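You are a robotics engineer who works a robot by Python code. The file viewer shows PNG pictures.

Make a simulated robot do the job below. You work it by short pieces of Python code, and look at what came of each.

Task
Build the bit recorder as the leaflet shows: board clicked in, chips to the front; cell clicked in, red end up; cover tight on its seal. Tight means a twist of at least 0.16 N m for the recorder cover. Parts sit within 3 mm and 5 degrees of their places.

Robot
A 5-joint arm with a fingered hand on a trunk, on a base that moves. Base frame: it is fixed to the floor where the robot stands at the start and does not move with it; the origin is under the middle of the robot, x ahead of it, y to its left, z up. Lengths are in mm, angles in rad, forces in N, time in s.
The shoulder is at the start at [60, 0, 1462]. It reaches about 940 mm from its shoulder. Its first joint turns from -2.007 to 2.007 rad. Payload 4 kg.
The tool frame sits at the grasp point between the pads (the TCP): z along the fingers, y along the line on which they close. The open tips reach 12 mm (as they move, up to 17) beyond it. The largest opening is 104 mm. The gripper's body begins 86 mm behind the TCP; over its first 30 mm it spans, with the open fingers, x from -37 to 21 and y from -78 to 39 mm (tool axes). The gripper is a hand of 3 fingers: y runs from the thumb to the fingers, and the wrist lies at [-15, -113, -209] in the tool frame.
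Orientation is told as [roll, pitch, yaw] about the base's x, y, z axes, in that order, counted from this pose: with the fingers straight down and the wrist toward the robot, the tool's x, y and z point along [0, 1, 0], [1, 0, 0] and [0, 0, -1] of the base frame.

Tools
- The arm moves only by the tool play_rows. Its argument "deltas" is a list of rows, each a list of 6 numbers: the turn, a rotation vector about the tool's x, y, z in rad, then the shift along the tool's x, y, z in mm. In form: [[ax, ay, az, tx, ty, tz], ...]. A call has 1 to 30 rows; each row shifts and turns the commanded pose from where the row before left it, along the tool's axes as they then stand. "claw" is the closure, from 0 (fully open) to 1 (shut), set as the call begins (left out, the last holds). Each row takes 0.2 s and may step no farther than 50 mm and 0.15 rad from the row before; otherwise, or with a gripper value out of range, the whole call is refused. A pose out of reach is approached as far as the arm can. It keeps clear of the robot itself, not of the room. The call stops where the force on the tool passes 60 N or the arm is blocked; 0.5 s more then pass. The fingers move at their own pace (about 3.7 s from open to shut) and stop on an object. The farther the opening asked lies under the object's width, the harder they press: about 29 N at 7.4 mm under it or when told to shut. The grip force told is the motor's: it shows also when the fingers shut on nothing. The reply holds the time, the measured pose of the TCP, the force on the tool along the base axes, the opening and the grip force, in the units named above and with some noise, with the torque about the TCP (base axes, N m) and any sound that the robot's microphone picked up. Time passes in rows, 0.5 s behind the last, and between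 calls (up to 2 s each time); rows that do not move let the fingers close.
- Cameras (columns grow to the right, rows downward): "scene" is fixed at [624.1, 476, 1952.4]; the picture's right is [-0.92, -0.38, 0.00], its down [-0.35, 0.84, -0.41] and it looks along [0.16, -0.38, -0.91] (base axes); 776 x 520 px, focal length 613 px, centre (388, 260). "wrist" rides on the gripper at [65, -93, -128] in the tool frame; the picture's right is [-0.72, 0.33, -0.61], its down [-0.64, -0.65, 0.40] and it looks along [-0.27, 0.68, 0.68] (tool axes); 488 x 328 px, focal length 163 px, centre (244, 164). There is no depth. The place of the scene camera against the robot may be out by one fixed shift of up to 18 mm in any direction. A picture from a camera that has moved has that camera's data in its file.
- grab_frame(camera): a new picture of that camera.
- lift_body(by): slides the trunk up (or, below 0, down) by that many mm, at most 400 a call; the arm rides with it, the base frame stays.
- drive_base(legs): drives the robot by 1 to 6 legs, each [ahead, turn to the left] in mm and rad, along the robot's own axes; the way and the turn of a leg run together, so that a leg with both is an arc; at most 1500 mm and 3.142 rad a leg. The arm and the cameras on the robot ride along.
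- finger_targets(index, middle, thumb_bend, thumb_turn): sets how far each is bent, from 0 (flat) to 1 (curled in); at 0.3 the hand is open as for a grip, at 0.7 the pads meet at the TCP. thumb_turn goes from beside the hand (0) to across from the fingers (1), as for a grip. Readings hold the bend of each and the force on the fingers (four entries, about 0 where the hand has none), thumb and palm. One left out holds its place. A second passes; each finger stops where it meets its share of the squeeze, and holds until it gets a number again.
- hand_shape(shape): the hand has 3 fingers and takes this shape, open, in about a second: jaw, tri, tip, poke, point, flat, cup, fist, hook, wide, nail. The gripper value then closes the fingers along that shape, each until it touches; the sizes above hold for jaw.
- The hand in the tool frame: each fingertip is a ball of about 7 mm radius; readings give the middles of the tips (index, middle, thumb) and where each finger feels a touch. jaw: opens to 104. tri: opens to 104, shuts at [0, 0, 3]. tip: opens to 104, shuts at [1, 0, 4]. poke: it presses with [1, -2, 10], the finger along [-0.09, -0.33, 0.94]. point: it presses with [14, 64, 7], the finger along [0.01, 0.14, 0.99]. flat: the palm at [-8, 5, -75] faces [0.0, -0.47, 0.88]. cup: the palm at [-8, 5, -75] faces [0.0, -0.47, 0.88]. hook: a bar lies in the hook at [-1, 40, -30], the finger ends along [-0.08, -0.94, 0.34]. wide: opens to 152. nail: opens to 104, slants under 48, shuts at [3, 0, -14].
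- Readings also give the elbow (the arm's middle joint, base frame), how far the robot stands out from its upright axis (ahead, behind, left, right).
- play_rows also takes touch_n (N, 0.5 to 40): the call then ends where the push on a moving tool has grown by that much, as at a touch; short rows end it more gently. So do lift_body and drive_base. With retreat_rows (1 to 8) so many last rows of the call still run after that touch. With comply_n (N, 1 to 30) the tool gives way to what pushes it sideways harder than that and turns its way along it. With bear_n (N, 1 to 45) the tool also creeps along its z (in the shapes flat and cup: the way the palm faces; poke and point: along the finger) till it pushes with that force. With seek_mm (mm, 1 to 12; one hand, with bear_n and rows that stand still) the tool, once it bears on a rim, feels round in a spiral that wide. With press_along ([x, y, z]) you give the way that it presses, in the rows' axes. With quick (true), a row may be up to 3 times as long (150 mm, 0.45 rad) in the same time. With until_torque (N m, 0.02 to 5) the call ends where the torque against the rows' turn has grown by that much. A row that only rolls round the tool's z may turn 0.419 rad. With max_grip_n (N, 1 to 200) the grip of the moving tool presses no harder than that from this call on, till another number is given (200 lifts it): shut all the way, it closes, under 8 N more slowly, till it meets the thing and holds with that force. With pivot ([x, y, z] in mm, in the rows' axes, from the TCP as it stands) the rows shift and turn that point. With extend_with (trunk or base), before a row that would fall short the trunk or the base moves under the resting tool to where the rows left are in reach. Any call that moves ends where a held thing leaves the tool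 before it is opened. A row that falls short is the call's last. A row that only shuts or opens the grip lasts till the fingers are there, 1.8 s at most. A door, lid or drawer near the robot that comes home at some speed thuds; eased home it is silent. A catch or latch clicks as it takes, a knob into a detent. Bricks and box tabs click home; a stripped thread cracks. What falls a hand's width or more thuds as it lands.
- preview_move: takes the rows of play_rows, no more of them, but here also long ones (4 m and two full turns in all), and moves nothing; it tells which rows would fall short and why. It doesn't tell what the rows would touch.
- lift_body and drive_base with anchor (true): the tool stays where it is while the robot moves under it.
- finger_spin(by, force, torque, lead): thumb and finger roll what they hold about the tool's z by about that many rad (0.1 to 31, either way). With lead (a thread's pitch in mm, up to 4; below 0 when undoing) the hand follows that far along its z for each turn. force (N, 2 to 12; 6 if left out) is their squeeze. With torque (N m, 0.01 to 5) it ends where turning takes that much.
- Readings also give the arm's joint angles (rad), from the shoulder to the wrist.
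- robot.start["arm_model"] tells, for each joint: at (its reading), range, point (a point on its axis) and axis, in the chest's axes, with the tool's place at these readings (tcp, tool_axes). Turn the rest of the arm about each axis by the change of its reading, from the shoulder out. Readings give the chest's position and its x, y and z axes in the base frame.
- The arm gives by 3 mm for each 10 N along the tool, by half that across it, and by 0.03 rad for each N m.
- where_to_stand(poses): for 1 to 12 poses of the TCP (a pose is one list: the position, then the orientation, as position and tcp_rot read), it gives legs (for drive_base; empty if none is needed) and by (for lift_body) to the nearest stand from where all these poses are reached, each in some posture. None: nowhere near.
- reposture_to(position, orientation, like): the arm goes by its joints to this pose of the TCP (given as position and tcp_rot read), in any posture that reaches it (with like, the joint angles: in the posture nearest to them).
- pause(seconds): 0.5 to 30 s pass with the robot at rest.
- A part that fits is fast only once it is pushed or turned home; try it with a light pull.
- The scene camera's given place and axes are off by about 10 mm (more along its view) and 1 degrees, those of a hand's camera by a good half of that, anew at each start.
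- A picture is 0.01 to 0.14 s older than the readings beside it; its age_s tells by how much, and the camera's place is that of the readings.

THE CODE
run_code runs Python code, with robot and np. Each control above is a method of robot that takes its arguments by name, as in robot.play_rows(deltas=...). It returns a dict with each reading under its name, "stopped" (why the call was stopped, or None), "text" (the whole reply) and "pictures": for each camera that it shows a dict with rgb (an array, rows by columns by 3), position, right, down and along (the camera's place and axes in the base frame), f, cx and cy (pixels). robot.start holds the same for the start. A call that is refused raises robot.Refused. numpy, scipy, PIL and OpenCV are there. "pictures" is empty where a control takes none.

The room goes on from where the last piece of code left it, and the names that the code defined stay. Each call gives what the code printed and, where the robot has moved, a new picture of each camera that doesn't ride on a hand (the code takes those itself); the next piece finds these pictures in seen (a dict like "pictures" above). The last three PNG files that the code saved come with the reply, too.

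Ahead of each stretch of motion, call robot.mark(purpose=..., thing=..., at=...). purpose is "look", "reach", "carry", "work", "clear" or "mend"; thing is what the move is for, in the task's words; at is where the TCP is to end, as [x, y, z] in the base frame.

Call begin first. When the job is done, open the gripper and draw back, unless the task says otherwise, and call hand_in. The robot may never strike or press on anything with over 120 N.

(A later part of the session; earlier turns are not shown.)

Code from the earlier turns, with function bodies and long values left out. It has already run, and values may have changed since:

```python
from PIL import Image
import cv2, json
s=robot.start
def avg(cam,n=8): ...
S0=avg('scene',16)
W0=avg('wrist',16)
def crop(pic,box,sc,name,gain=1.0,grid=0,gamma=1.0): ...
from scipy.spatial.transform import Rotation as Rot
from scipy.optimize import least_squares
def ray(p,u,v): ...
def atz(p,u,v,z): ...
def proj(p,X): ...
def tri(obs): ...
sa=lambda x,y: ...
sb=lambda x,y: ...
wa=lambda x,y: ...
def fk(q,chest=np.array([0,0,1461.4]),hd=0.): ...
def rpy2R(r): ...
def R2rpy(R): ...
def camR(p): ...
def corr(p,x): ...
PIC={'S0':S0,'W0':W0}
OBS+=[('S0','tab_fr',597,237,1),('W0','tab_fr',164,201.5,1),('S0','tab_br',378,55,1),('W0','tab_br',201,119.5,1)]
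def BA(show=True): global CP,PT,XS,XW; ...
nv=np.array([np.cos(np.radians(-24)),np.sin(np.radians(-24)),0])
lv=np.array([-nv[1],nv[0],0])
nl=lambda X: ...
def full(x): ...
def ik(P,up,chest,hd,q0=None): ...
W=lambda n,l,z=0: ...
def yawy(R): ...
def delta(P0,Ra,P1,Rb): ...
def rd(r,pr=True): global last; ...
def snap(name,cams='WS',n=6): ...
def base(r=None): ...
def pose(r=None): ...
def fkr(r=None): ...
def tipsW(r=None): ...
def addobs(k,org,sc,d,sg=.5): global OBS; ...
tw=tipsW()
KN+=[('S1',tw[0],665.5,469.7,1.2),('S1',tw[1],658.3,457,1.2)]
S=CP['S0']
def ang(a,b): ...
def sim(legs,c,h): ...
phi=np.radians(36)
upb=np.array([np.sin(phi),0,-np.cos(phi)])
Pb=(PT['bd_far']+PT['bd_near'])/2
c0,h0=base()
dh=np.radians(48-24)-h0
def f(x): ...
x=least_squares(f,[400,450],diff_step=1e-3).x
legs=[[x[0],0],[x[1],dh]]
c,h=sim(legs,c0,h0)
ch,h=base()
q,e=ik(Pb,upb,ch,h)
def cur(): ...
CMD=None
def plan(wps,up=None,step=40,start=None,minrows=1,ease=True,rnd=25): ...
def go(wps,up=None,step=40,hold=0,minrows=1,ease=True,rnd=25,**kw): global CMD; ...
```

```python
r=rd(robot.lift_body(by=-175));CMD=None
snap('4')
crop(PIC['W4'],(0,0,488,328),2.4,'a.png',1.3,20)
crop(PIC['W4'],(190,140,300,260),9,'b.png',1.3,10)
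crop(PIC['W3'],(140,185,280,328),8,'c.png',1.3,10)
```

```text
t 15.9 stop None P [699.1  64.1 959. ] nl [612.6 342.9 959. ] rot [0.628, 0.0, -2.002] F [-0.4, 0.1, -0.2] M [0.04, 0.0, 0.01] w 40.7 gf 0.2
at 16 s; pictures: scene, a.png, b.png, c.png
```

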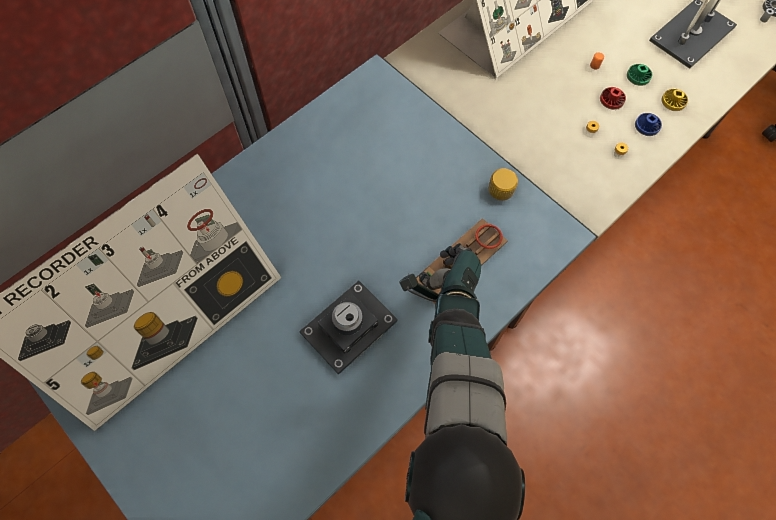

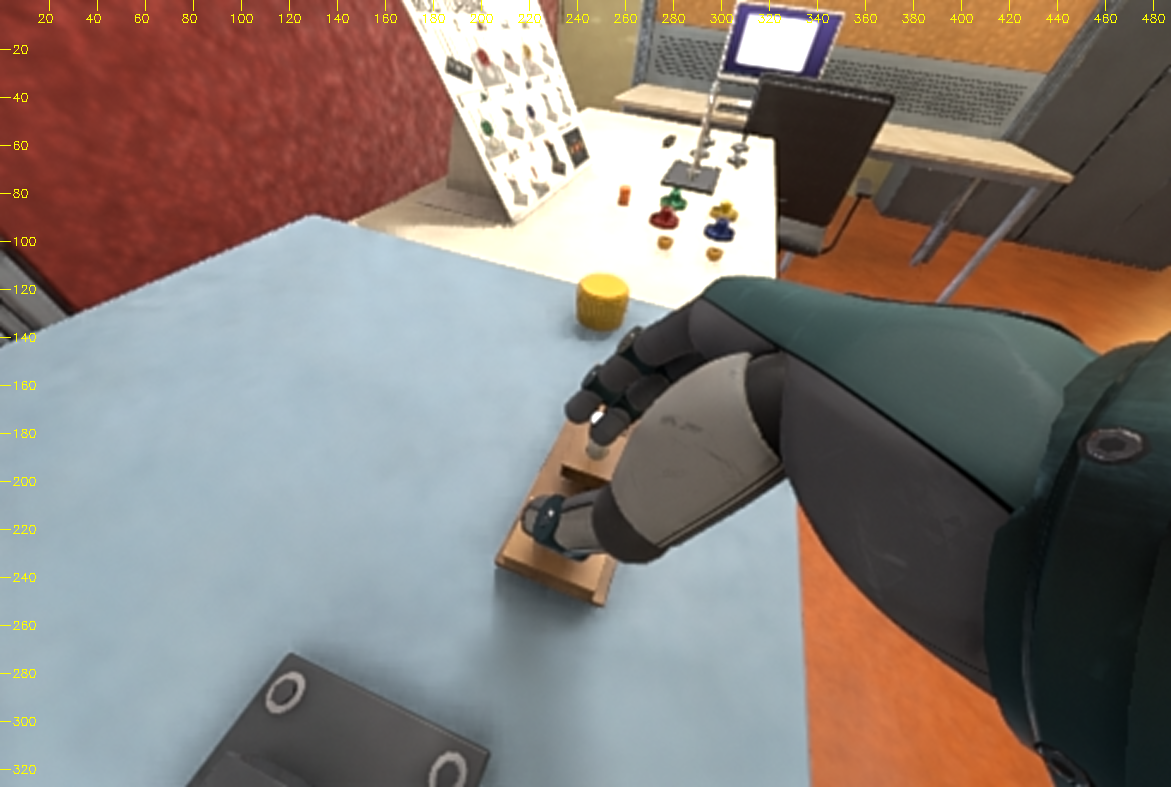

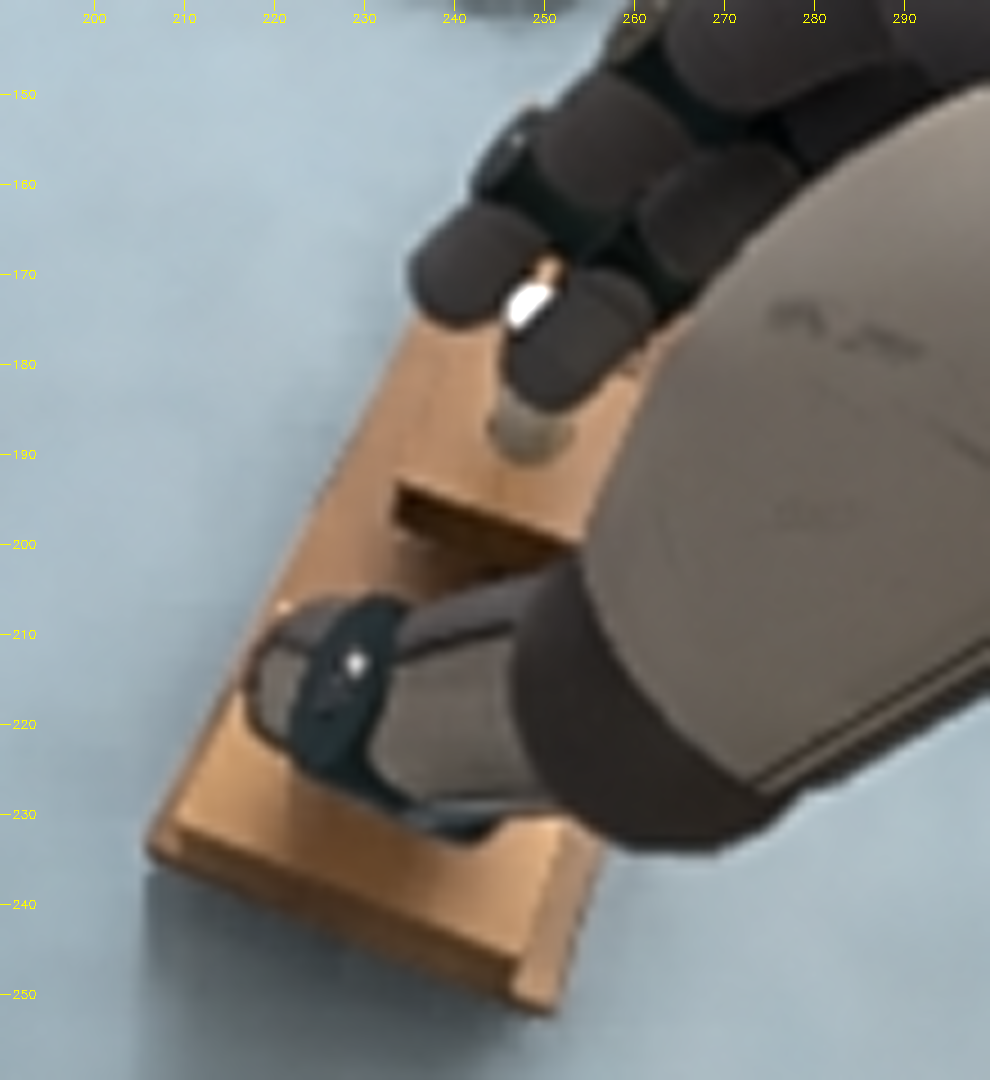

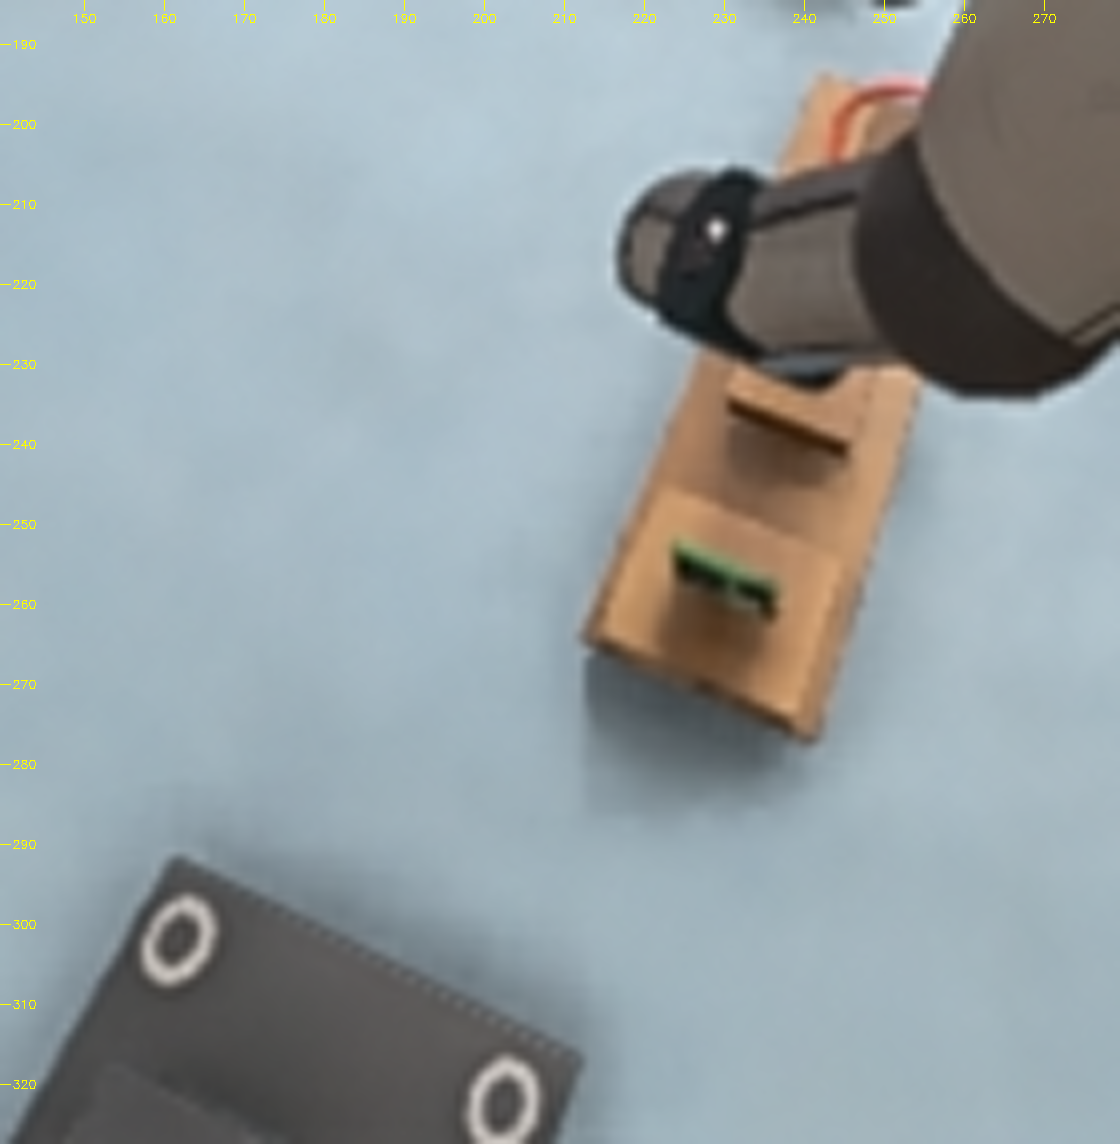

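```python
from scipy.ndimage import map_coordinates
def washer(k,X,rad=7.0):
    p=corr(PIC[k],XS if k[0]=='S' else XW);g=PIC[k]['rgb'].mean(2);a=np.linspace(0,2*np.pi,48,endpoint=False)
    from scipy.optimize import minimize
    def c(x):
        uv=proj(p,np.c_[x[0]+x[2]*np.cos(a),x[1]+x[2]*np.sin(a),np.full(48,X[2])]);return -np.log(map_coordinates(g,[uv[:,1]-.5,uv[:,0]-.5],order=3,mode='nearest').clip(1)).mean()
    x0=np.array([X[0],X[1],rad])
    so=minimize(c,x0,method='Nelder-Mead',options=dict(initial_simplex=np.r_[[x0],x0+np.eye(3)*.8]))
    return proj(p,[so.x[0],so.x[1],X[2]]),so.x[2]
def addw(k,n,u,v,sg=.2):
    p=corr(PIC[k],XS if k[0]=='S' else XW);uv,r_=washer(k,atz(p,u,v,860));print(k,n,uv,(u,v),r_);addobs(k,(0,0),1,{n:(*uv,sg)})
for n,xy in dict(w_fr=(630,133),w_nr=(932,437),w_nl=(436,884),w_fl=(135,560)).items(): addw('S0',n,*sb(*xy))
addw('W3','w_fr',140+178/8,185+940/8);addw('W3','w_nr',140+503/8,185+1102/8,.3);addw('W4','w_fr',285/2.4,692/2.4);addw('W4','w_nr',448/2.4,773/2.4,.5)
addobs('S0',(295,275),10,dict(pl_nr=(1026,448),pl_nl=(434,985),pl_fl=(48,565),bk_fl=(230,467,.7),bk_nr=(830,452,.7)))
addobs('S0',(405,210),10,dict(bb_fl=(100,705),cb_fl=(382,503)))
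addobs('W2',(295,255),11,dict(pl_fl=(207,165),bk_fl=(378,257),bk_nr=(717,750),w_nl=(347,535,.6),w_fl=(255,222,.6)))
addobs('W3',(140,185),8,dict(pl_fr=(175,855),pl_nr=(584,1056),bd_far=(674,541),bd_near=(778,584),bb_fr=(665,486),bb_nr=(842,556,.7),bb_nl=(795,722),bb_fl=(598,638),cb_fl=(728,400),cb_nl=(848,443),tr_fr=(820,72)))
addobs('W4',(190,140),9,dict(bb_fl=(173,822),bb_nl=(518,960),cb_fl=(397,481)))
addobs('W4',(0,0),2.4,dict(pl_fr=(291,653,.7),pl_nr=(491,751,.7),tab_br=(314,213,1)))
addobs('W3',(0,0),2.4,dict(tab_br=(356,316,1)))
tw=tipsW();KN=[k for k in KN if not(k[0]=='W0' and k[3]>200)]+[('W4',tw[0],190+462/9,140+272/9,1.),('W4',tw[1],190+553/9,140+358/9,1.)]
def blob(k,u,v,rr,test):
    a=PIC[k]['rgb'];u0,v0=int(u-rr),int(v-rr);b=a[v0:v0+2*rr+1,u0:u0+2*rr+1];m=test(b[...,0],b[...,1],b[...,2]);y,x=np.nonzero(m);return u0+x.mean()+.5,v0+y.mean()+.5
org=lambda r,g,b:(r-b>95)&(r-g>45)
for k,u,v,rr in(('S0',597,61,12),('W3',613/2.4,276/2.4,6),('W4',624/2.4,195/2.4,6)):
    uv=blob(k,u,v,rr,org);print(k,uv,(u,v));addobs(k,(0,0),1,dict(peg=(*uv,.4)))
SAMEZ=[['bd_near','bd_far'],['bb_nl','bb_nr','bb_fr','bb_fl','cb_nl','cb_nr','cb_fl'],['tr_nr','tr_fr'],['tab_fr','tab_br'],['w_fr','w_nr','w_nl','w_fl'],['pl_fr','pl_nr','pl_fl'],['bk_fl','bk_nr']]
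BA()
```

```text
S0 w_fr [358.1   288.328] (358.0, 288.3) 6.237512472278754
S0 w_nr [388.32  318.719] (388.2, 318.7) 6.167694582171514
S0 w_nl [338.58  363.447] (338.6, 363.4) 6.086682575902162
S0 w_fl [308.495 330.981] (308.5, 331.0) 6.134624511149913
W3 w_fr [162.282 302.482] (162.25, 302.5) 6.213314767890626
W3 w_nr [202.97  323.135] (202.875, 322.75) 6.153344047442975
W4 w_fr [118.817 288.382] (118.75, 288.33333333333337) 6.495708804958435
W4 w_nr [186.577 323.627] (186.66666666666669, 322.08333333333337) 6.722548754198975
S0 (np.float64(597.8007518796992), np.float64(59.462406015037594)) (597, 61)
W3 (np.float64(255.5), np.float64(114.1923076923077)) (255.41666666666669, 115.0)
W4 (np.float64(260.54761904761904), np.float64(80.26190476190476)) (260.0, 81.25)
cost 19.794719264983776 XS [-1.383 14.74  -9.697 -0.005  0.005  0.009] XW [ 0.485  4.698  2.13  -0.006  0.013 -0.01 ] sdW [0.931 0.896 0.937 0.002 0.003 0.001]
bb_fl [733.7  67.2 869.2] [0.7 0.8 1.2] S0:0.4 W3:0.5 W4:0.4
bb_fr [716.7  31.5 869.2] [0.9 0.8 1.2] S0:0.5 W0:0.0 W1:0.8 W3:0.3
bb_nl [683.4  89.6 869.1] [0.7 0.7 1.1] S0:0.2 W0:0.4 W1:0.3 W3:0.8 W4:0.2
bb_nr [666.4  54.1 869.1] [0.9 0.7 1.2] S0:0.2 W0:0.1 W1:0.6 W3:0.5
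bd_far [714.   55.4 903.8] [0.9 0.8 1.3] S0:0.4 W0:0.3 W1:0.4 W3:0.1
bd_near [687.5  68.5 903.8] [0.9 0.7 1.3] S0:0.2 W0:0.2 W3:0.6
bk_fl [866.4 215.6 884.8] [1.3 1.6 1.8] S0:0.2 W2:0.3
bk_nr [766.7 171.8 884.8] [1.  1.6 1.8] S0:0.3 W2:0.2
cb_fl [696.9   7.3 869.2] [0.8 0.9 1.2] S0:0.2 W3:0.5 W4:0.5
cb_nl [662.1  22.3 869.2] [0.9 0.7 1.2] S0:0.2 W0:0.5 W1:0.2 W3:0.4
cb_nr [644.8 -12.7 869.1] [1.  0.8 1.2] S0:0.3 W0:0.2 W1:0.3
celltop [670.8  -2.7 903. ] [1.1 0.8 1.4] S0:0.5 W0:0.2 W1:0.4
cover [ 640.4 -201.1  887.1] [2.2 2.5 3.4] S0:0.1 W0:0.1
peg [ 539.4 -620.   841.6] [1.7 5.9 4.5] S0:0.1 W3:0.4 W4:0.2
pl_fl [896.3 238.8 858.8] [1.2 1.3 1.5] S0:0.1 W2:0.3
pl_fr [834.3 104.1 858.8] [0.9 0.8 1.5] S0:0.3 W0:0.3 W3:0.2 W4:0.2
pl_nr [735.6 149.2 858.8] [0.8 0.7 1.6] S0:0.3 W3:0.1 W4:0.2
ring [631.  -76.7 866.5] [2.  1.4 2.2] S0:0.2 W0:0.4 W1:0.3
tab_br [1015.4 -434.7  850. ] [3.  3.3 2.6] S0:0.4 W0:1.1 W1:0.3 W4:0.4 W3:0.2
tab_fr [ 430.2 -166.4  850. ] [1.8 2.2 2.6] S0:0.7 W0:0.7
tr_fr [ 656.1 -116.4  853.9] [1.  1.  1.4] S0:0.0 W0:0.1 W3:0.2
tr_nr [593.1 -87.5 853.9] [1.1 0.8 1.4] S0:0.2 W0:0.1 W1:0.1
w_fl [880.8 232.9 862.8] [1.  0.9 1.5] S0:0.0 W2:0.0
w_fr [828.7 120.5 862.8] [0.8 0.8 1.5] S0:0.0 W3:0.1 W4:0.1
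w_nl [804.3 268.1 862.8] [0.9 0.8 1.5] S0:0.0 W2:0.1
w_nr [752.5 155.5 862.8] [0.7 0.7 1.5] S0:0.1 W3:0.1 W4:0.2
[('S0', [-0.4, 1.1]), ('S0', [1.1, 0.4]), ('S0', [-0.3, -0.2]), ('W0', [-0.6, -0.1]), ('W0', [-0.7, 0.0]), ('S1', [-0.0, -0.4]), ('S1', [0.9, -0.3]), ('W4', [-0.3, 0.4]), ('W4', [0.7, -0.0])]
at 16 s; pictures: none, as the robot has not moved
```

```python
Pb=(PT['bd_far']+PT['bd_near'])/2
G=Pb+[0,0,-7]
robot.mark(purpose='reach',thing='board',at=G.tolist())
go([G],upb,step=16)
snap('5')
crop(PIC['W5'],(195,145,295,245),10,'a.png',1.5,10)
p=corr(PIC['W5'],XW);print((proj(p,[PT['bd_far'],PT['bd_near'],PT['bb_fl'],PT['bb_fr']])-[195,145])*10)
```

```text
t 17.3 stop None P [701.1  62.8 895.6] nl [614.9 342.5 895.6] rot [0.628, 0.0, -2.0] F [0.0, -0.1, -0.2] M [-0.04, 0.02, -0.02] w 40.7 gf 0.0
  extra {"joints allow a turn about the tool's z of": [0.0, 0.0]}
  rows 5 aim [700.746  61.963 896.821] err [ 0.755  0.67  -0.558] rot err [ 0. -0. -0.] chest z 1288.7
[[312.93  352.63 ]
 [589.782 453.254]
 [128.761 639.399]
 [283.748 376.014]]
at 17 s; pictures: scene, a.png
```

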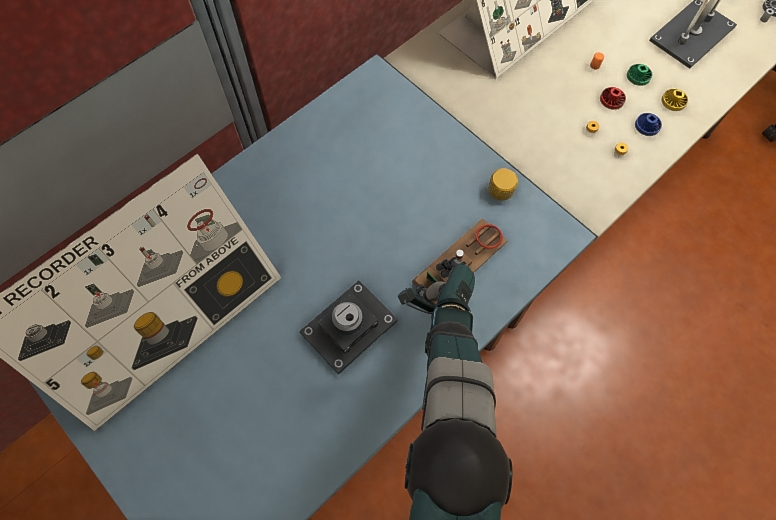

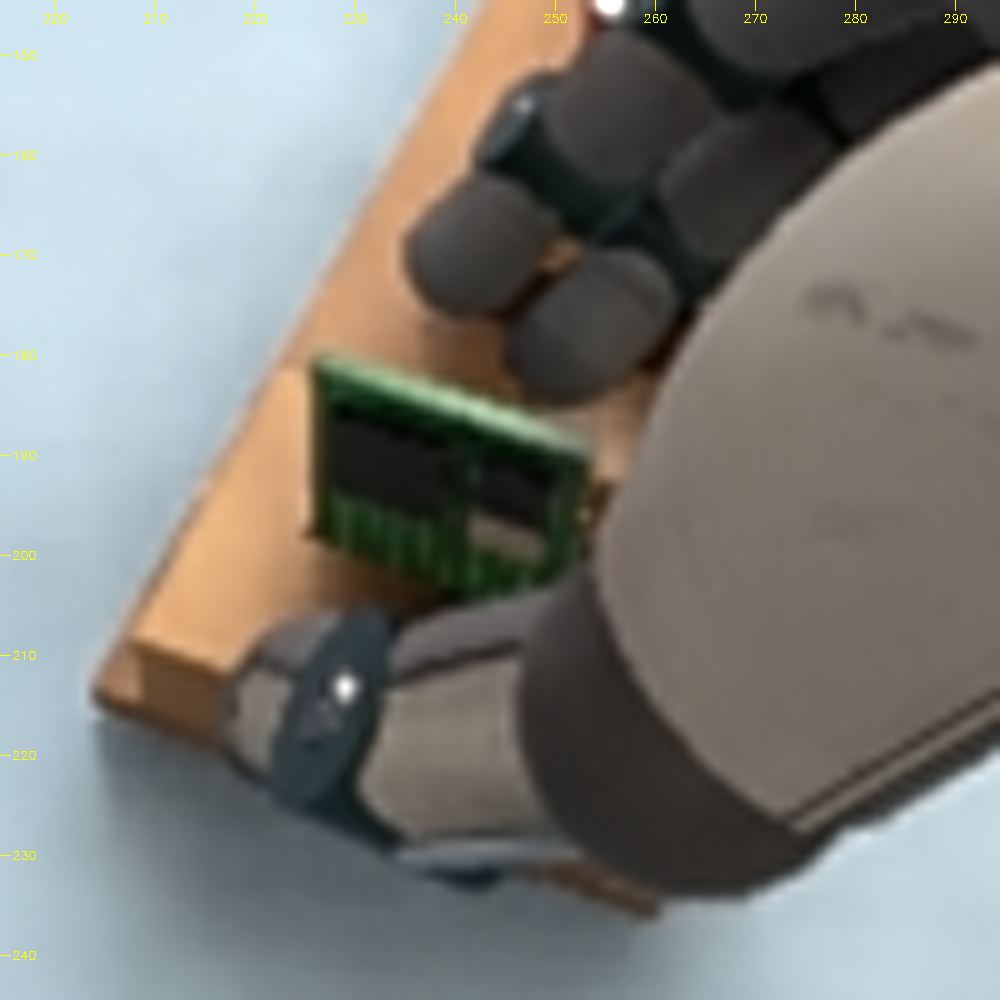

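```python
addobs('W5',(195,145),10,dict(bd_far=(316,357),bd_near=(588,452),bb_fl=(130,640),bb_fr=(284,368)))
r=rd(robot.play_rows(deltas=[[0]*6]*3,claw=1.0,max_grip_n=24))
print(r['text'])
snap('6','W')
crop(PIC['W6'],(195,145,295,245),10,'a.png',1.5,10)
```

```text
t 20.1 stop None P [701.   60.2 897.2] nl [615.9 340.1 897.2] rot [0.628, -0.002, -1.999] F [-1.1, -5.5, 0.0] M [-0.11, 0.02, 0.05] w 3.0 gf 23.5
  extra {'mean force': [-0.85, -1.42, 0.01], 'touch': [[4.4, -2.1, 3.2], [-13.7, -0.8, 3.7], [0.3, -5.3, 1.1]], "joints allow a turn about the tool's z of": [0.0, 0.0]}
time_s: 20.1
position: [701.0, 60.2, 897.2]
tcp_rot: [0.628, -0.002, -1.999]
contact_force: [-1.1, -5.5, 0.0]
mean force: [-0.85, -1.42, 0.01]
moment: [-0.11, 0.02, 0.05]
gripper_width: 3.0
gripper_force: 23.5
shape: jaw
bend: [0.71, 0.71, 0.64, 1.0]
finger forces: [11.5, 11.0, 0.0, 0.0, 17.5, 0.1]
fingertips: [[4.7, 1.6, 3.0], [-14.5, 2.7, 3.3], [0.2, -10.7, 1.1]]
touch: [[4.4, -2.1, 3.2], [-13.7, -0.8, 3.7], [0.3, -5.3, 1.1]]
joint angles: [1.735, 1.292, 0.0, 1.328, 0.0, -0.351, 0.876]
elbow: [576.8, 422.2, 1347.6]
joints allow a turn about the tool's z of: [0.0, 0.0]
trunk travel left (down, up): [-800.0, 190.0]
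robot x, y, heading: [445.9, 727.0, 0.396]
stands out: [286.0, 286.0, 326.0, 734.0]
chest position: [443.1, 727.4, 1288.7]
chest axes: [[0.9219, 0.3874, 0.0003], [-0.3874, 0.9219, 0.0006], [0.0, -0.0007, 1.0]]
at 20 s; pictures: scene, a.png
```

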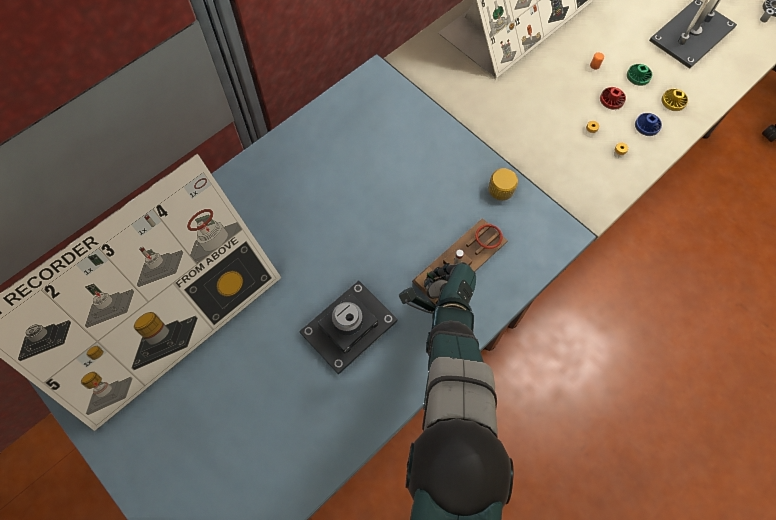

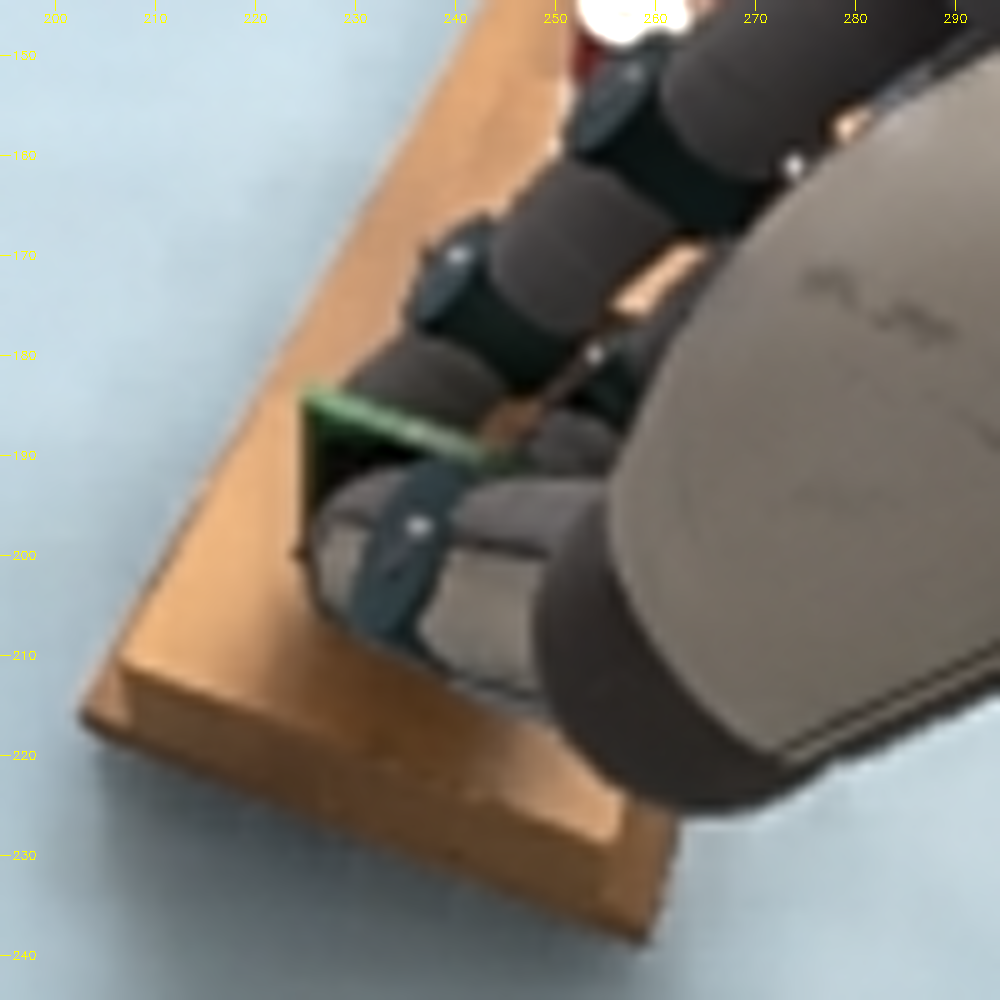

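```python
robot.mark(purpose='carry',thing='board',at=[825,188,960])
go([G-1.0*lv+[0,0,4],G-1.0*lv+[0,0,30]],upb,step=7,rnd=2)
print(last['fingertips'],last['finger forces'])
snap('7')
crop(PIC['W7'],(195,145,295,245),10,'a.png',1.5,10)
crop(PIC['S7'],(405,235,485,315),12,'b.png',1.5,10)
```

```text
t 21.6 stop None P [701.6  61.7 926.3] nl [615.8 341.7 926.3] rot [0.628, -0.001, -2.0] F [0.6, -0.5, -0.3] M [0.0, -0.02, -0.03] w 2.5 gf 24.2
  extra {'touch': [[4.9, -2.3, 3.0], [-13.0, -3.1, 3.3], [1.8, -7.3, 1.1]], "joints allow a turn about the tool's z of": [0.0, 0.0]}
  rows 6 aim [700.339  61.049 926.821] err [ 0.897  0.592 -0.446] rot err [ 0.001  0.    -0.   ] chest z 1288.7
[[4.5, 3.2, 2.4], [-13.0, 1.3, 2.9], [-0.1, -11.0, 0.5]] [12.3, 6.3, 0.1, 0.0, 18.5, 0.0]
at 22 s; pictures: scene, a.png, b.png
```

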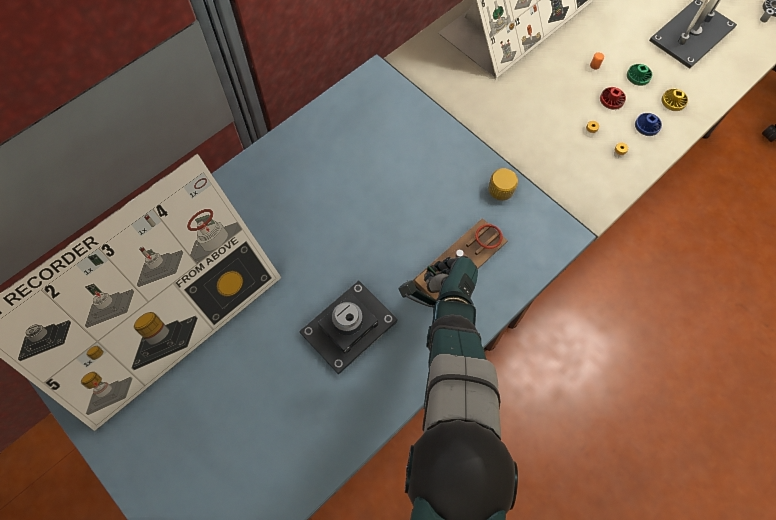

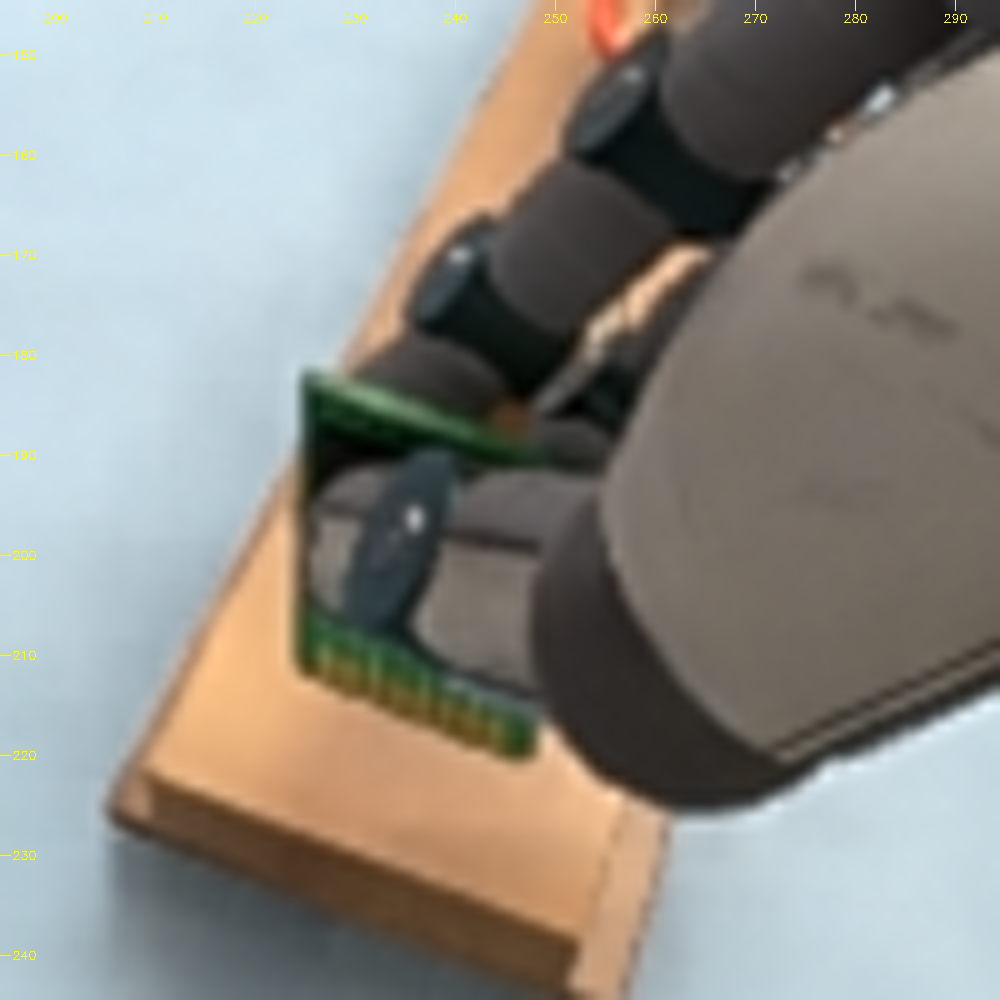

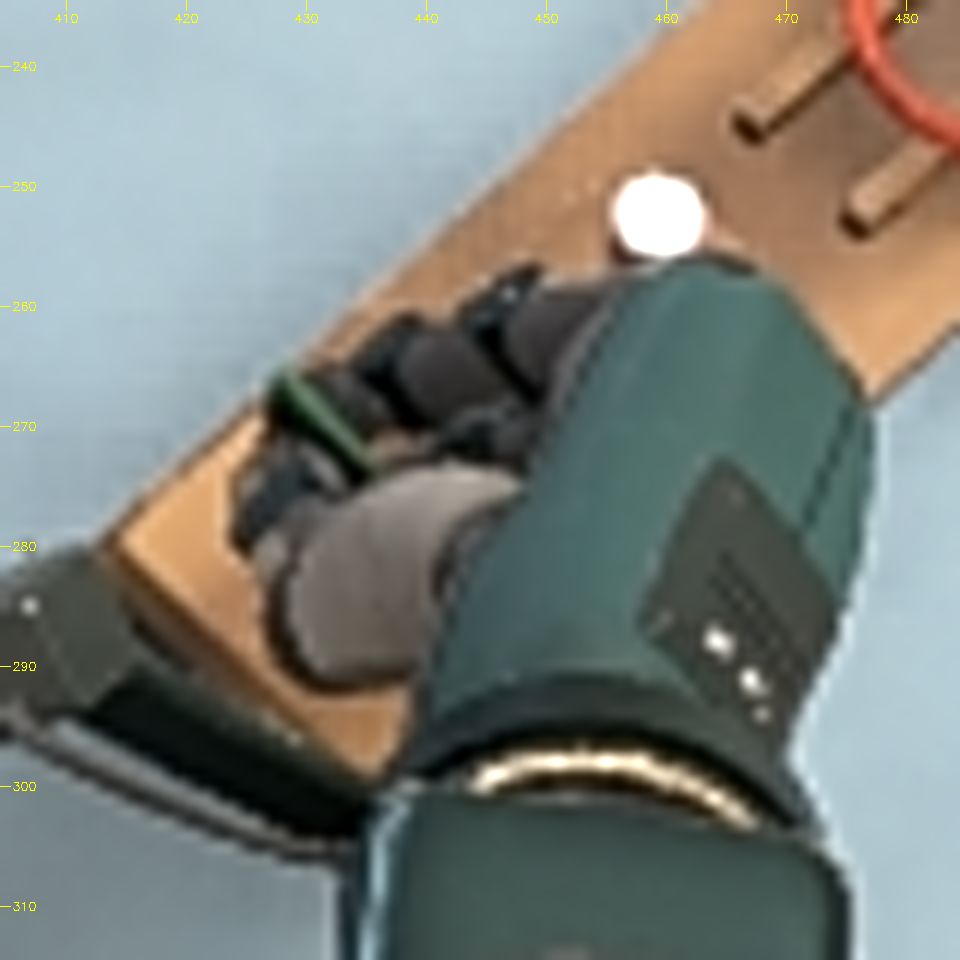

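```python
addobs('W7',(195,145),10,dict(bb_fl=(143,772),bb_nl=(583,938)))
BA(False);print(XW,PT['bd_far'],PT['bd_near'],np.linalg.norm(PT['bd_far']-PT['bd_near']))
def meanpose(r):
    P1,R1=pose(r);P2,R2=fkr(r);return (P1+P2)/2,Rot.from_matrix([R1,R2]).mean().as_matrix()
W0['r']=s
A_=[];B_=[]
for k in PIC:
    if k[0]=='W':
        P,R=pose(PIC[k]['r']);P2,R2=fkr(PIC[k]['r']);A_.append(R.T@(PIC[k]['position']-P));B_.append(R.T@camR(PIC[k]));print(k,A_[-1],R2.T@(PIC[k]['position']-P2))
CAMT=np.mean(A_,0);CAMR=Rot.from_matrix(B_).mean().as_matrix();print(CAMT)
def toolcam():
    p=dict(position=CAMT,right=CAMR[:,0],down=CAMR[:,1],along=CAMR[:,2],f=W0['f'],cx=244,cy=164);return corr(p,XW)
def campose(k):
    R=camR(PIC[k])@CAMR.T;return PIC[k]['position']-R@CAMT,R
for k in('W3','W4','W5','W6','W7'): print(k,campose(k)[0],R2rpy(campose(k)[1]))
TC=toolcam()
# board frame: origin top centre, x toward far end, y back (finger side), z down
P6,R6=campose('W6');Pb=(PT['bd_far']+PT['bd_near'])/2
ex=Rot.from_euler('z',-.55,degrees=True).apply(nv);Rbw=np.array([ex,np.cross([0,0,-1],ex),[0,0,-1]]).T
Rb0=R6.T@Rbw;tb0=R6.T@(Pb-P6);print(tb0,Rb0)
def linedist(a,b,p): d=(b-a)/np.linalg.norm(b-a);return (p-a)[0]*d[1]-(p-a)[1]*d[0]
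z=lambda x,y:np.array([195+x/10,145+y/10])
def fitboard(L,Wd=29.5,th=2.4):
    def f(x):
        R=Rb0@Rot.from_rotvec(x[3:6]).as_matrix();t=tb0+Rb0@x[:3];pr=lambda *v:proj(TC,t+R@np.array(v))
        r=[(pr(Wd/2,0,0)-z(304,374))/.3,(pr(Wd/2,-th/2,L)-z(296,672))/.3,(pr(-Wd/2,-th/2,L)-z(533,762))/.3,[linedist(pr(Wd/2,0,0),pr(-Wd/2,0,0),z(460,427))/.2]]
        c=(t+R@np.array([2,0,8.]))-(tb0+Rb0@np.array([2,0,8.]));c=Rb0.T@c
        r+=[[c[0]/.8,c[2]/.8,x[4]/.04]]
        for tp,yy in(([4.9,-2.3,3.0],1),([-13,-3.1,3.3],1),([1.8,-7.3,1.1],-2)): r+=[[((R.T@(np.array(tp)-t))[1]-yy)/1.5]]
        return np.concatenate(r)
    so=least_squares(f,np.zeros(6));x=so.x;R=Rb0@Rot.from_rotvec(x[3:6]).as_matrix();t=tb0+Rb0@x[:3]
    print(L,round(so.cost,2),x[:3],np.degrees(x[3:]),'bottom',t+R@[0,0,L]);return t,R
for L in(44,46,48,50,52): fitboard(L)
# leaflet
S=CP['S0'];a=atz(S,94.5,431,851);b=atz(S,281.5,277.5,851);e1=(b-a)/np.linalg.norm(b-a)
o,d=ray(S,197.5,153.5);tt=((b-o)@e1)/(d@e1);c=o+tt*d;e2=(b-c)/np.linalg.norm(b-c);print(np.linalg.norm(b-a),np.linalg.norm(b-c))
k=3.2;U,V=np.meshgrid(np.arange(0,np.linalg.norm(b-a)*k)/k,np.arange(0,np.linalg.norm(b-c)*k)/k)
uv=proj(S,(c+a-b)+U[...,None]*e1+V[...,None]*e2).astype(np.float32)-.5
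im=cv2.remap(S0['rgb'].astype(np.float32),uv[...,0],uv[...,1],cv2.INTER_CUBIC);Image.fromarray((im*1.5).clip(0,255).astype(np.uint8)).save('a.png')
```

```text
[ 0.206  4.902  2.031 -0.005  0.013 -0.01 ] [713.839  55.531 903.654] [687.635  68.407 903.698] 29.19639371455149
W0 [  63.655  -91.671 -129.622] [  64.938  -92.471 -129.416]
W1 [  66.346  -93.282 -127.449] [  65.458  -92.149 -128.475]
W2 [  66.762  -93.276 -129.227] [  65.812  -91.963 -127.943]
W3 [  65.734  -92.296 -127.51 ] [  64.634  -92.535 -127.507]
W4 [  65.237  -92.158 -128.856] [  64.658  -93.11  -127.826]
W5 [  65.063  -92.757 -129.107] [  63.737  -92.914 -128.333]
W6 [  64.533  -92.678 -128.361] [  64.839  -92.852 -127.968]
W7 [  64.223  -91.262 -129.706] [  64.479  -92.073 -129.017]
[  65.194  -92.422 -128.73 ]
W3 [ 700.247   63.921 1133.072] [ 0.627  0.004 -2.002]
W4 [698.683  64.15  958.983] [ 0.625  0.001 -2.001]
W5 [700.882  63.405 895.727] [ 0.627  0.001 -1.999]
W6 [700.649  60.304 896.706] [ 0.629 -0.004 -2.001]
W7 [700.188  61.47  926.312] [ 0.628  0.001 -1.999]
[ 3.608 -1.523 -6.003] [[ 0.809 -0.001 -0.588]
 [-0.002  1.    -0.004]
 [ 0.588  0.004  0.809]]
44 5.44 [ 1.147  0.364 -0.938] [ 9.666 -4.075  3.215] bottom [-22.711  -8.782  27.16 ]
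46 4.82 [ 1.03   0.207 -1.141] [ 7.808 -3.369  2.666] bottom [-23.712  -7.788  28.941]
48 4.82 [ 0.928  0.063 -1.328] [ 6.144 -2.766  2.225] bottom [-24.693  -6.813  30.691]
50 5.36 [ 0.839 -0.07  -1.498] [ 4.645 -2.245  1.864] bottom [-25.658  -5.854  32.415]
52 6.36 [ 0.76  -0.192 -1.653] [ 3.286 -1.789  1.565] bottom [-26.612  -4.907  34.12 ]
422.9618137155491 305.68889981275566
at 22 s; pictures: a.png
```

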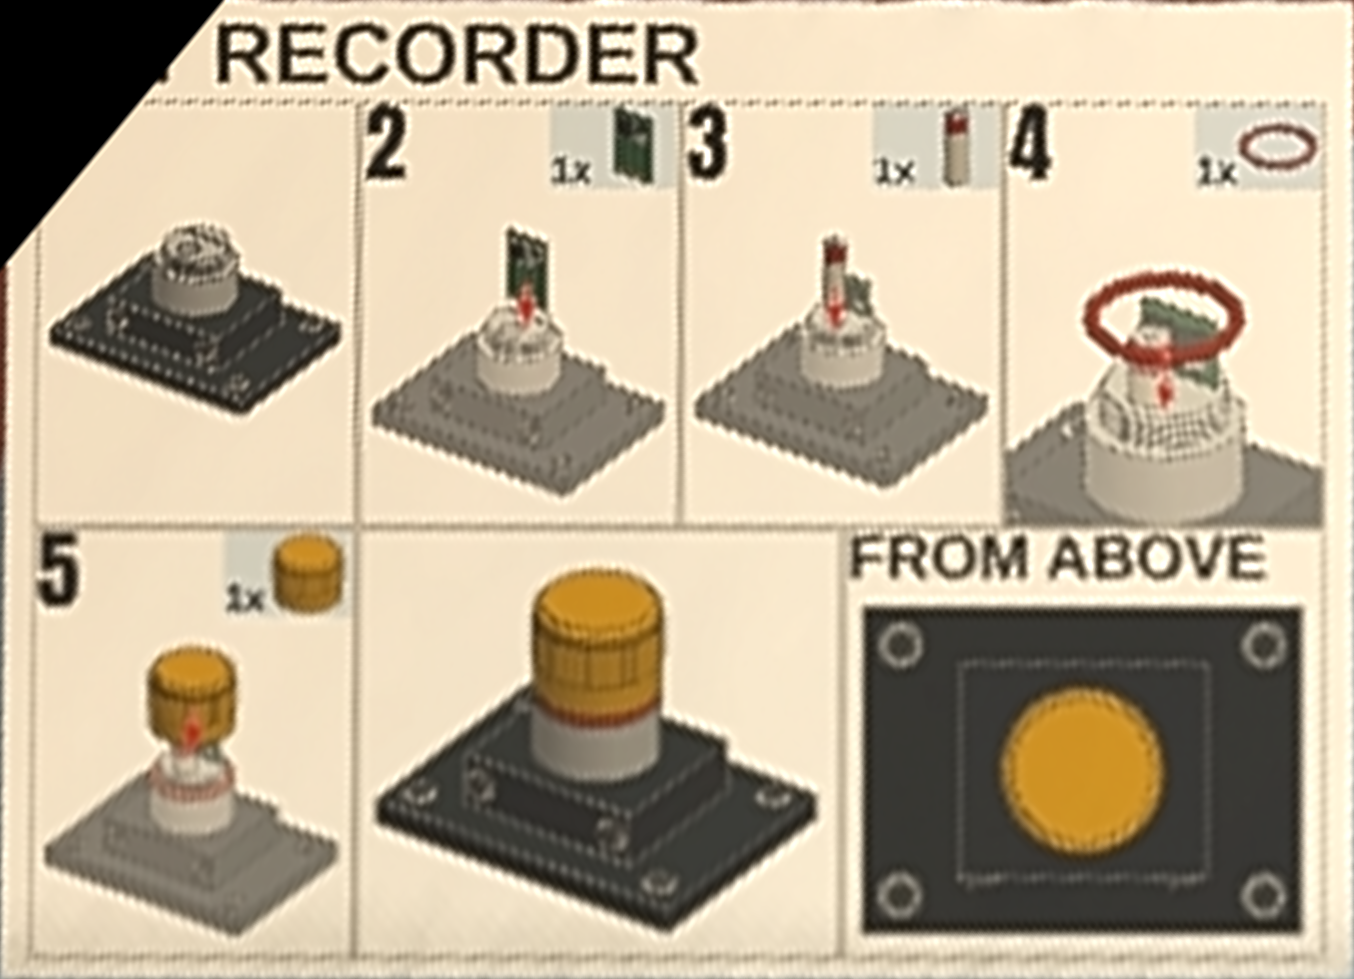

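```python
def edgepts(img,a,b,n=10,hw=2.0,sign=0):
    a=np.array(a,float);b=np.array(b,float);d=(b-a)/np.linalg.norm(b-a);m=np.array([-d[1],d[0]]);out=[]
    ss=np.arange(-hw,hw+.01,.05)
    for t in np.linspace(0,1,n):
        c=a+(b-a)*t;pr=0
        for o in(-.7,0,.7):
            P=c+o*d+ss[:,None]*m;pr=pr+map_coordinates(img,[P[:,1]-.5,P[:,0]-.5],order=3,mode='nearest')
        g=np.gradient(pr);g=np.abs(g) if sign==0 else g*sign
        i=g.argmax();w=np.clip(g-.5*g[i],0,None)*(np.abs(ss-ss[i])<1.2);out.append(c+m*(w@ss)/w.sum())
    return np.array(out)
lum=lambda k:PIC[k]['rgb']@[.5,.4,.1]
# width from W5 (board upright in the tray)
p5=CP['W5'];g=lum('W5')
def onplane(p,uv,X0,nrm):
    o,d=ray(p,*uv);return o+d*((X0-o)@nrm)/(d@nrm)
for a,b in((z(312,385),z(312,520)),(z(593,462),z(590,480)),(z(586,500),z(582,530))):
    e=edgepts(g,a,b,5);print(np.array([Rbw.T@(onplane(p5,u,Pb,Rbw[:,1])-Pb) for u in e])[:,[0,2]].T.round(1))
g=lum('W7')
E=dict(far=edgepts(g,z(300,400),z(295,650),12,1.2),bot=edgepts(g,z(315,682),z(505,755),12,1.5),near=edgepts(g,z(539,722),z(536,745),3,1.5))
a=cv2.resize((PIC['W7']['rgb'][170:230,215:265]*1.4).clip(0,255).astype(np.uint8),None,fx=18,fy=18,interpolation=cv2.INTER_CUBIC)
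for e in E.values():
    for u in e: cv2.circle(a,(int((u[0]-215)*18),int((u[1]-170)*18)),3,(255,0,0),-1)
Image.fromarray(a).save('a.png')
```

```text
[[14.9 14.8 14.7 14.5 14.4]
 [ 4.7 10.5 16.5 22.8 29.5]]
[[-15.3 -15.2 -15.2 -15.2 -15.1]
 [  1.7   2.5   3.3   4.1   4.8]]
[[-17.2 -17.2 -17.3 -17.3 -17.3]
 [  7.7   9.   10.3  11.7  13.1]]
at 22 s; pictures: a.png
```

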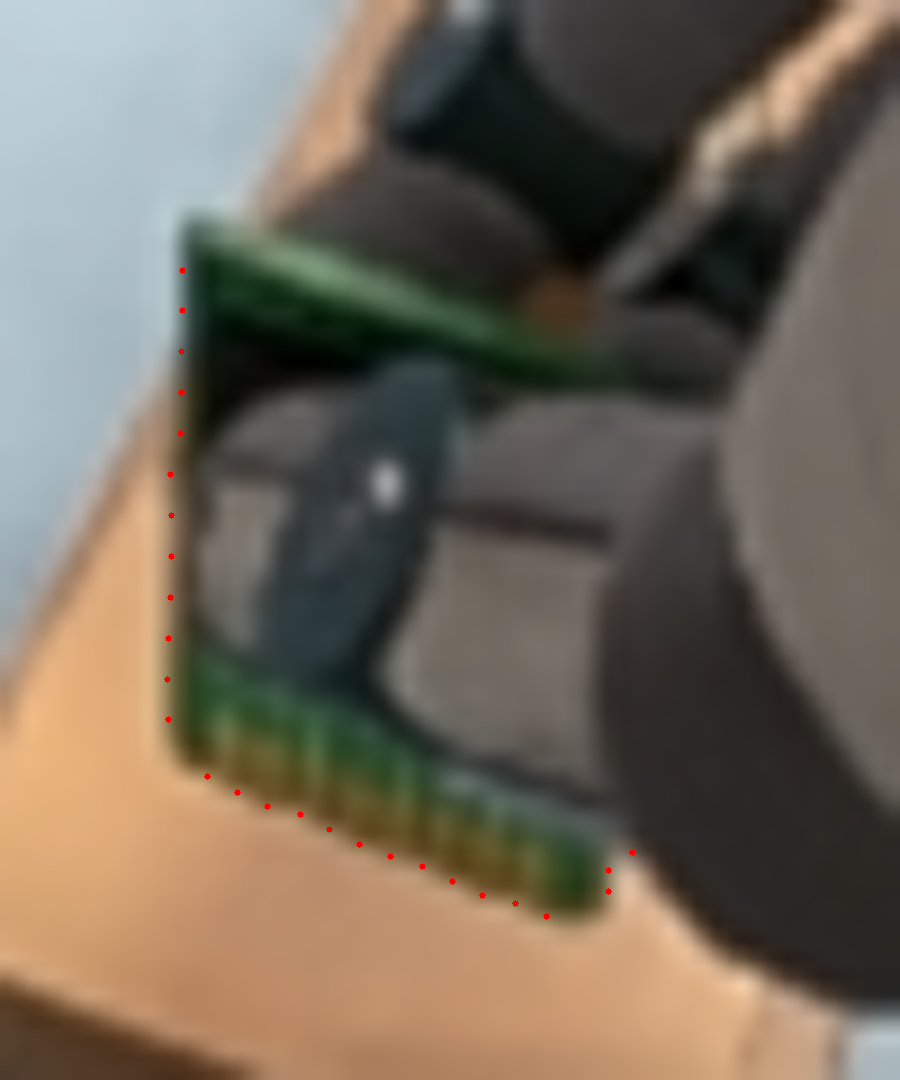

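```python
E['near']=E['near'][1:]
zz=lambda x,y:np.array([215+x/18,170+y/18])
Pb=Pb-0.2*ex;tb0=R6.T@(Pb-P6)
def fitboard(L,E,top,touch,Wd=30,th=2.0,pr_=True):
    def f(x):
        R=Rb0@Rot.from_rotvec(x[3:6]).as_matrix();t=tb0+Rb0@x[:3];pr=lambda *v:proj(TC,t+R@np.array(v))
        r=[linedist(pr(Wd/2,0,0),pr(Wd/2,0,L),u)/.3 for u in E['far']]+[linedist(pr(-Wd/2,0,0),pr(-Wd/2,0,L),u)/.3 for u in E['near']]+[linedist(pr(Wd/2,-th/2,L),pr(-Wd/2,-th/2,L),u)/.2 for u in E['bot']]
        r+=[linedist(pr(Wd/2,0,0),pr(-Wd/2,0,0),u)/.25 for u in top]
        c=(t+R@np.array([2,0,8.]))-(tb0+Rb0@np.array([2,0,8.]));c=Rb0.T@c
        r+=[c[0]/.8,c[2]/.8,x[4]/.03]
        for tp,yy in zip(touch,(1,1,-2)): r+=[((R.T@(np.array(tp)-t))[1]-yy)/1.5]
        return np.array(r)
    so=least_squares(f,np.zeros(6));x=so.x;R=Rb0@Rot.from_rotvec(x[3:6]).as_matrix();t=tb0+Rb0@x[:3]
    if pr_: print(L,round(so.cost,2),x[:3],np.degrees(x[3:]),'bottom',t+R@[0,0,L])
    return t,R
top7=[zz(200,233),zz(340,283),zz(570,366)]
for L in(44,46,48,50): fitboard(L,E,top7,last['touch'])
S=CP['S0'];cen=np.mean([PT[k] for k in('w_fr','w_nr','w_nl','w_fl')],0);print('plate centre',cen,nl(cen))
for zc in(916,920,924): print(zc,[nl(atz(S,*sb(*xy),zc)) for xy in((516,386),(421,412),(549,301),(547,423))])
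def overlay(k,box,sc,name,curves,gain=1.4,cam=None):
    p=cam or CP.get(k) or corr(PIC[k],XS if k[0]=='S' else XW)
    a=cv2.resize((PIC[k]['rgb'][box[1]:box[3],box[0]:box[2]]*gain).clip(0,255).astype(np.uint8),None,fx=sc,fy=sc,interpolation=cv2.INTER_CUBIC)
    for i,c in enumerate(curves):
        for u in (proj(p,np.array(c))-box[:2])*sc: cv2.circle(a,(int(round(u[0])),int(round(u[1]))),2,[(255,0,0),(0,0,255),(0,200,0),(255,0,255),(0,255,255)][i%5],-1)
    Image.fromarray(a).save(name)
def circ(c,r,z=None,n=40):
    a=np.linspace(0,2*np.pi,n,endpoint=False);return np.c_[c[0]+r*np.cos(a),c[1]+r*np.sin(a),np.full(n,c[2] if z is None else z)]
cv_=[circ(cen,21,920),circ(cen,27,910),circ(cen,27,885)]
overlay('W2',(320,270,375,320),18,'a.png',cv_);overlay('S0',(322,293,372,343),18,'b.png',cv_)
```

```text
44 7.58 [ 1.094 -0.241 -0.895] [10.045 -3.265  4.15 ] bottom [-22.376  -9.678  27.439]
46 7.33 [ 0.99  -0.444 -1.17 ] [ 8.15  -2.585  3.567] bottom [-23.332  -8.713  29.172]
48 8.02 [ 0.901 -0.639 -1.435] [ 6.454 -2.005  3.084] bottom [-24.26   -7.773  30.865]
50 9.56 [ 0.824 -0.827 -1.69 ] [ 4.925 -1.505  2.677] bottom [-25.169  -6.853  32.529]
plate centre [816.486 194.105 862.864] [666.9 509.4 862.9]
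916 [array([670.2, 507.1, 916. ]), array([678.4, 522.5, 916. ]), array([677.9, 492. , 916. ]), array([661.3, 507.8, 916. ])]
920 [array([669. , 507.8, 920. ]), array([677.2, 523.2, 920. ]), array([676.7, 492.8, 920. ]), array([660.1, 508.5, 920. ])]
924 [array([667.9, 508.6, 924. ]), array([676. , 523.9, 924. ]), array([675.5, 493.6, 924. ]), array([659. , 509.3, 924. ])]
at 22 s; pictures: a.png, b.png
```

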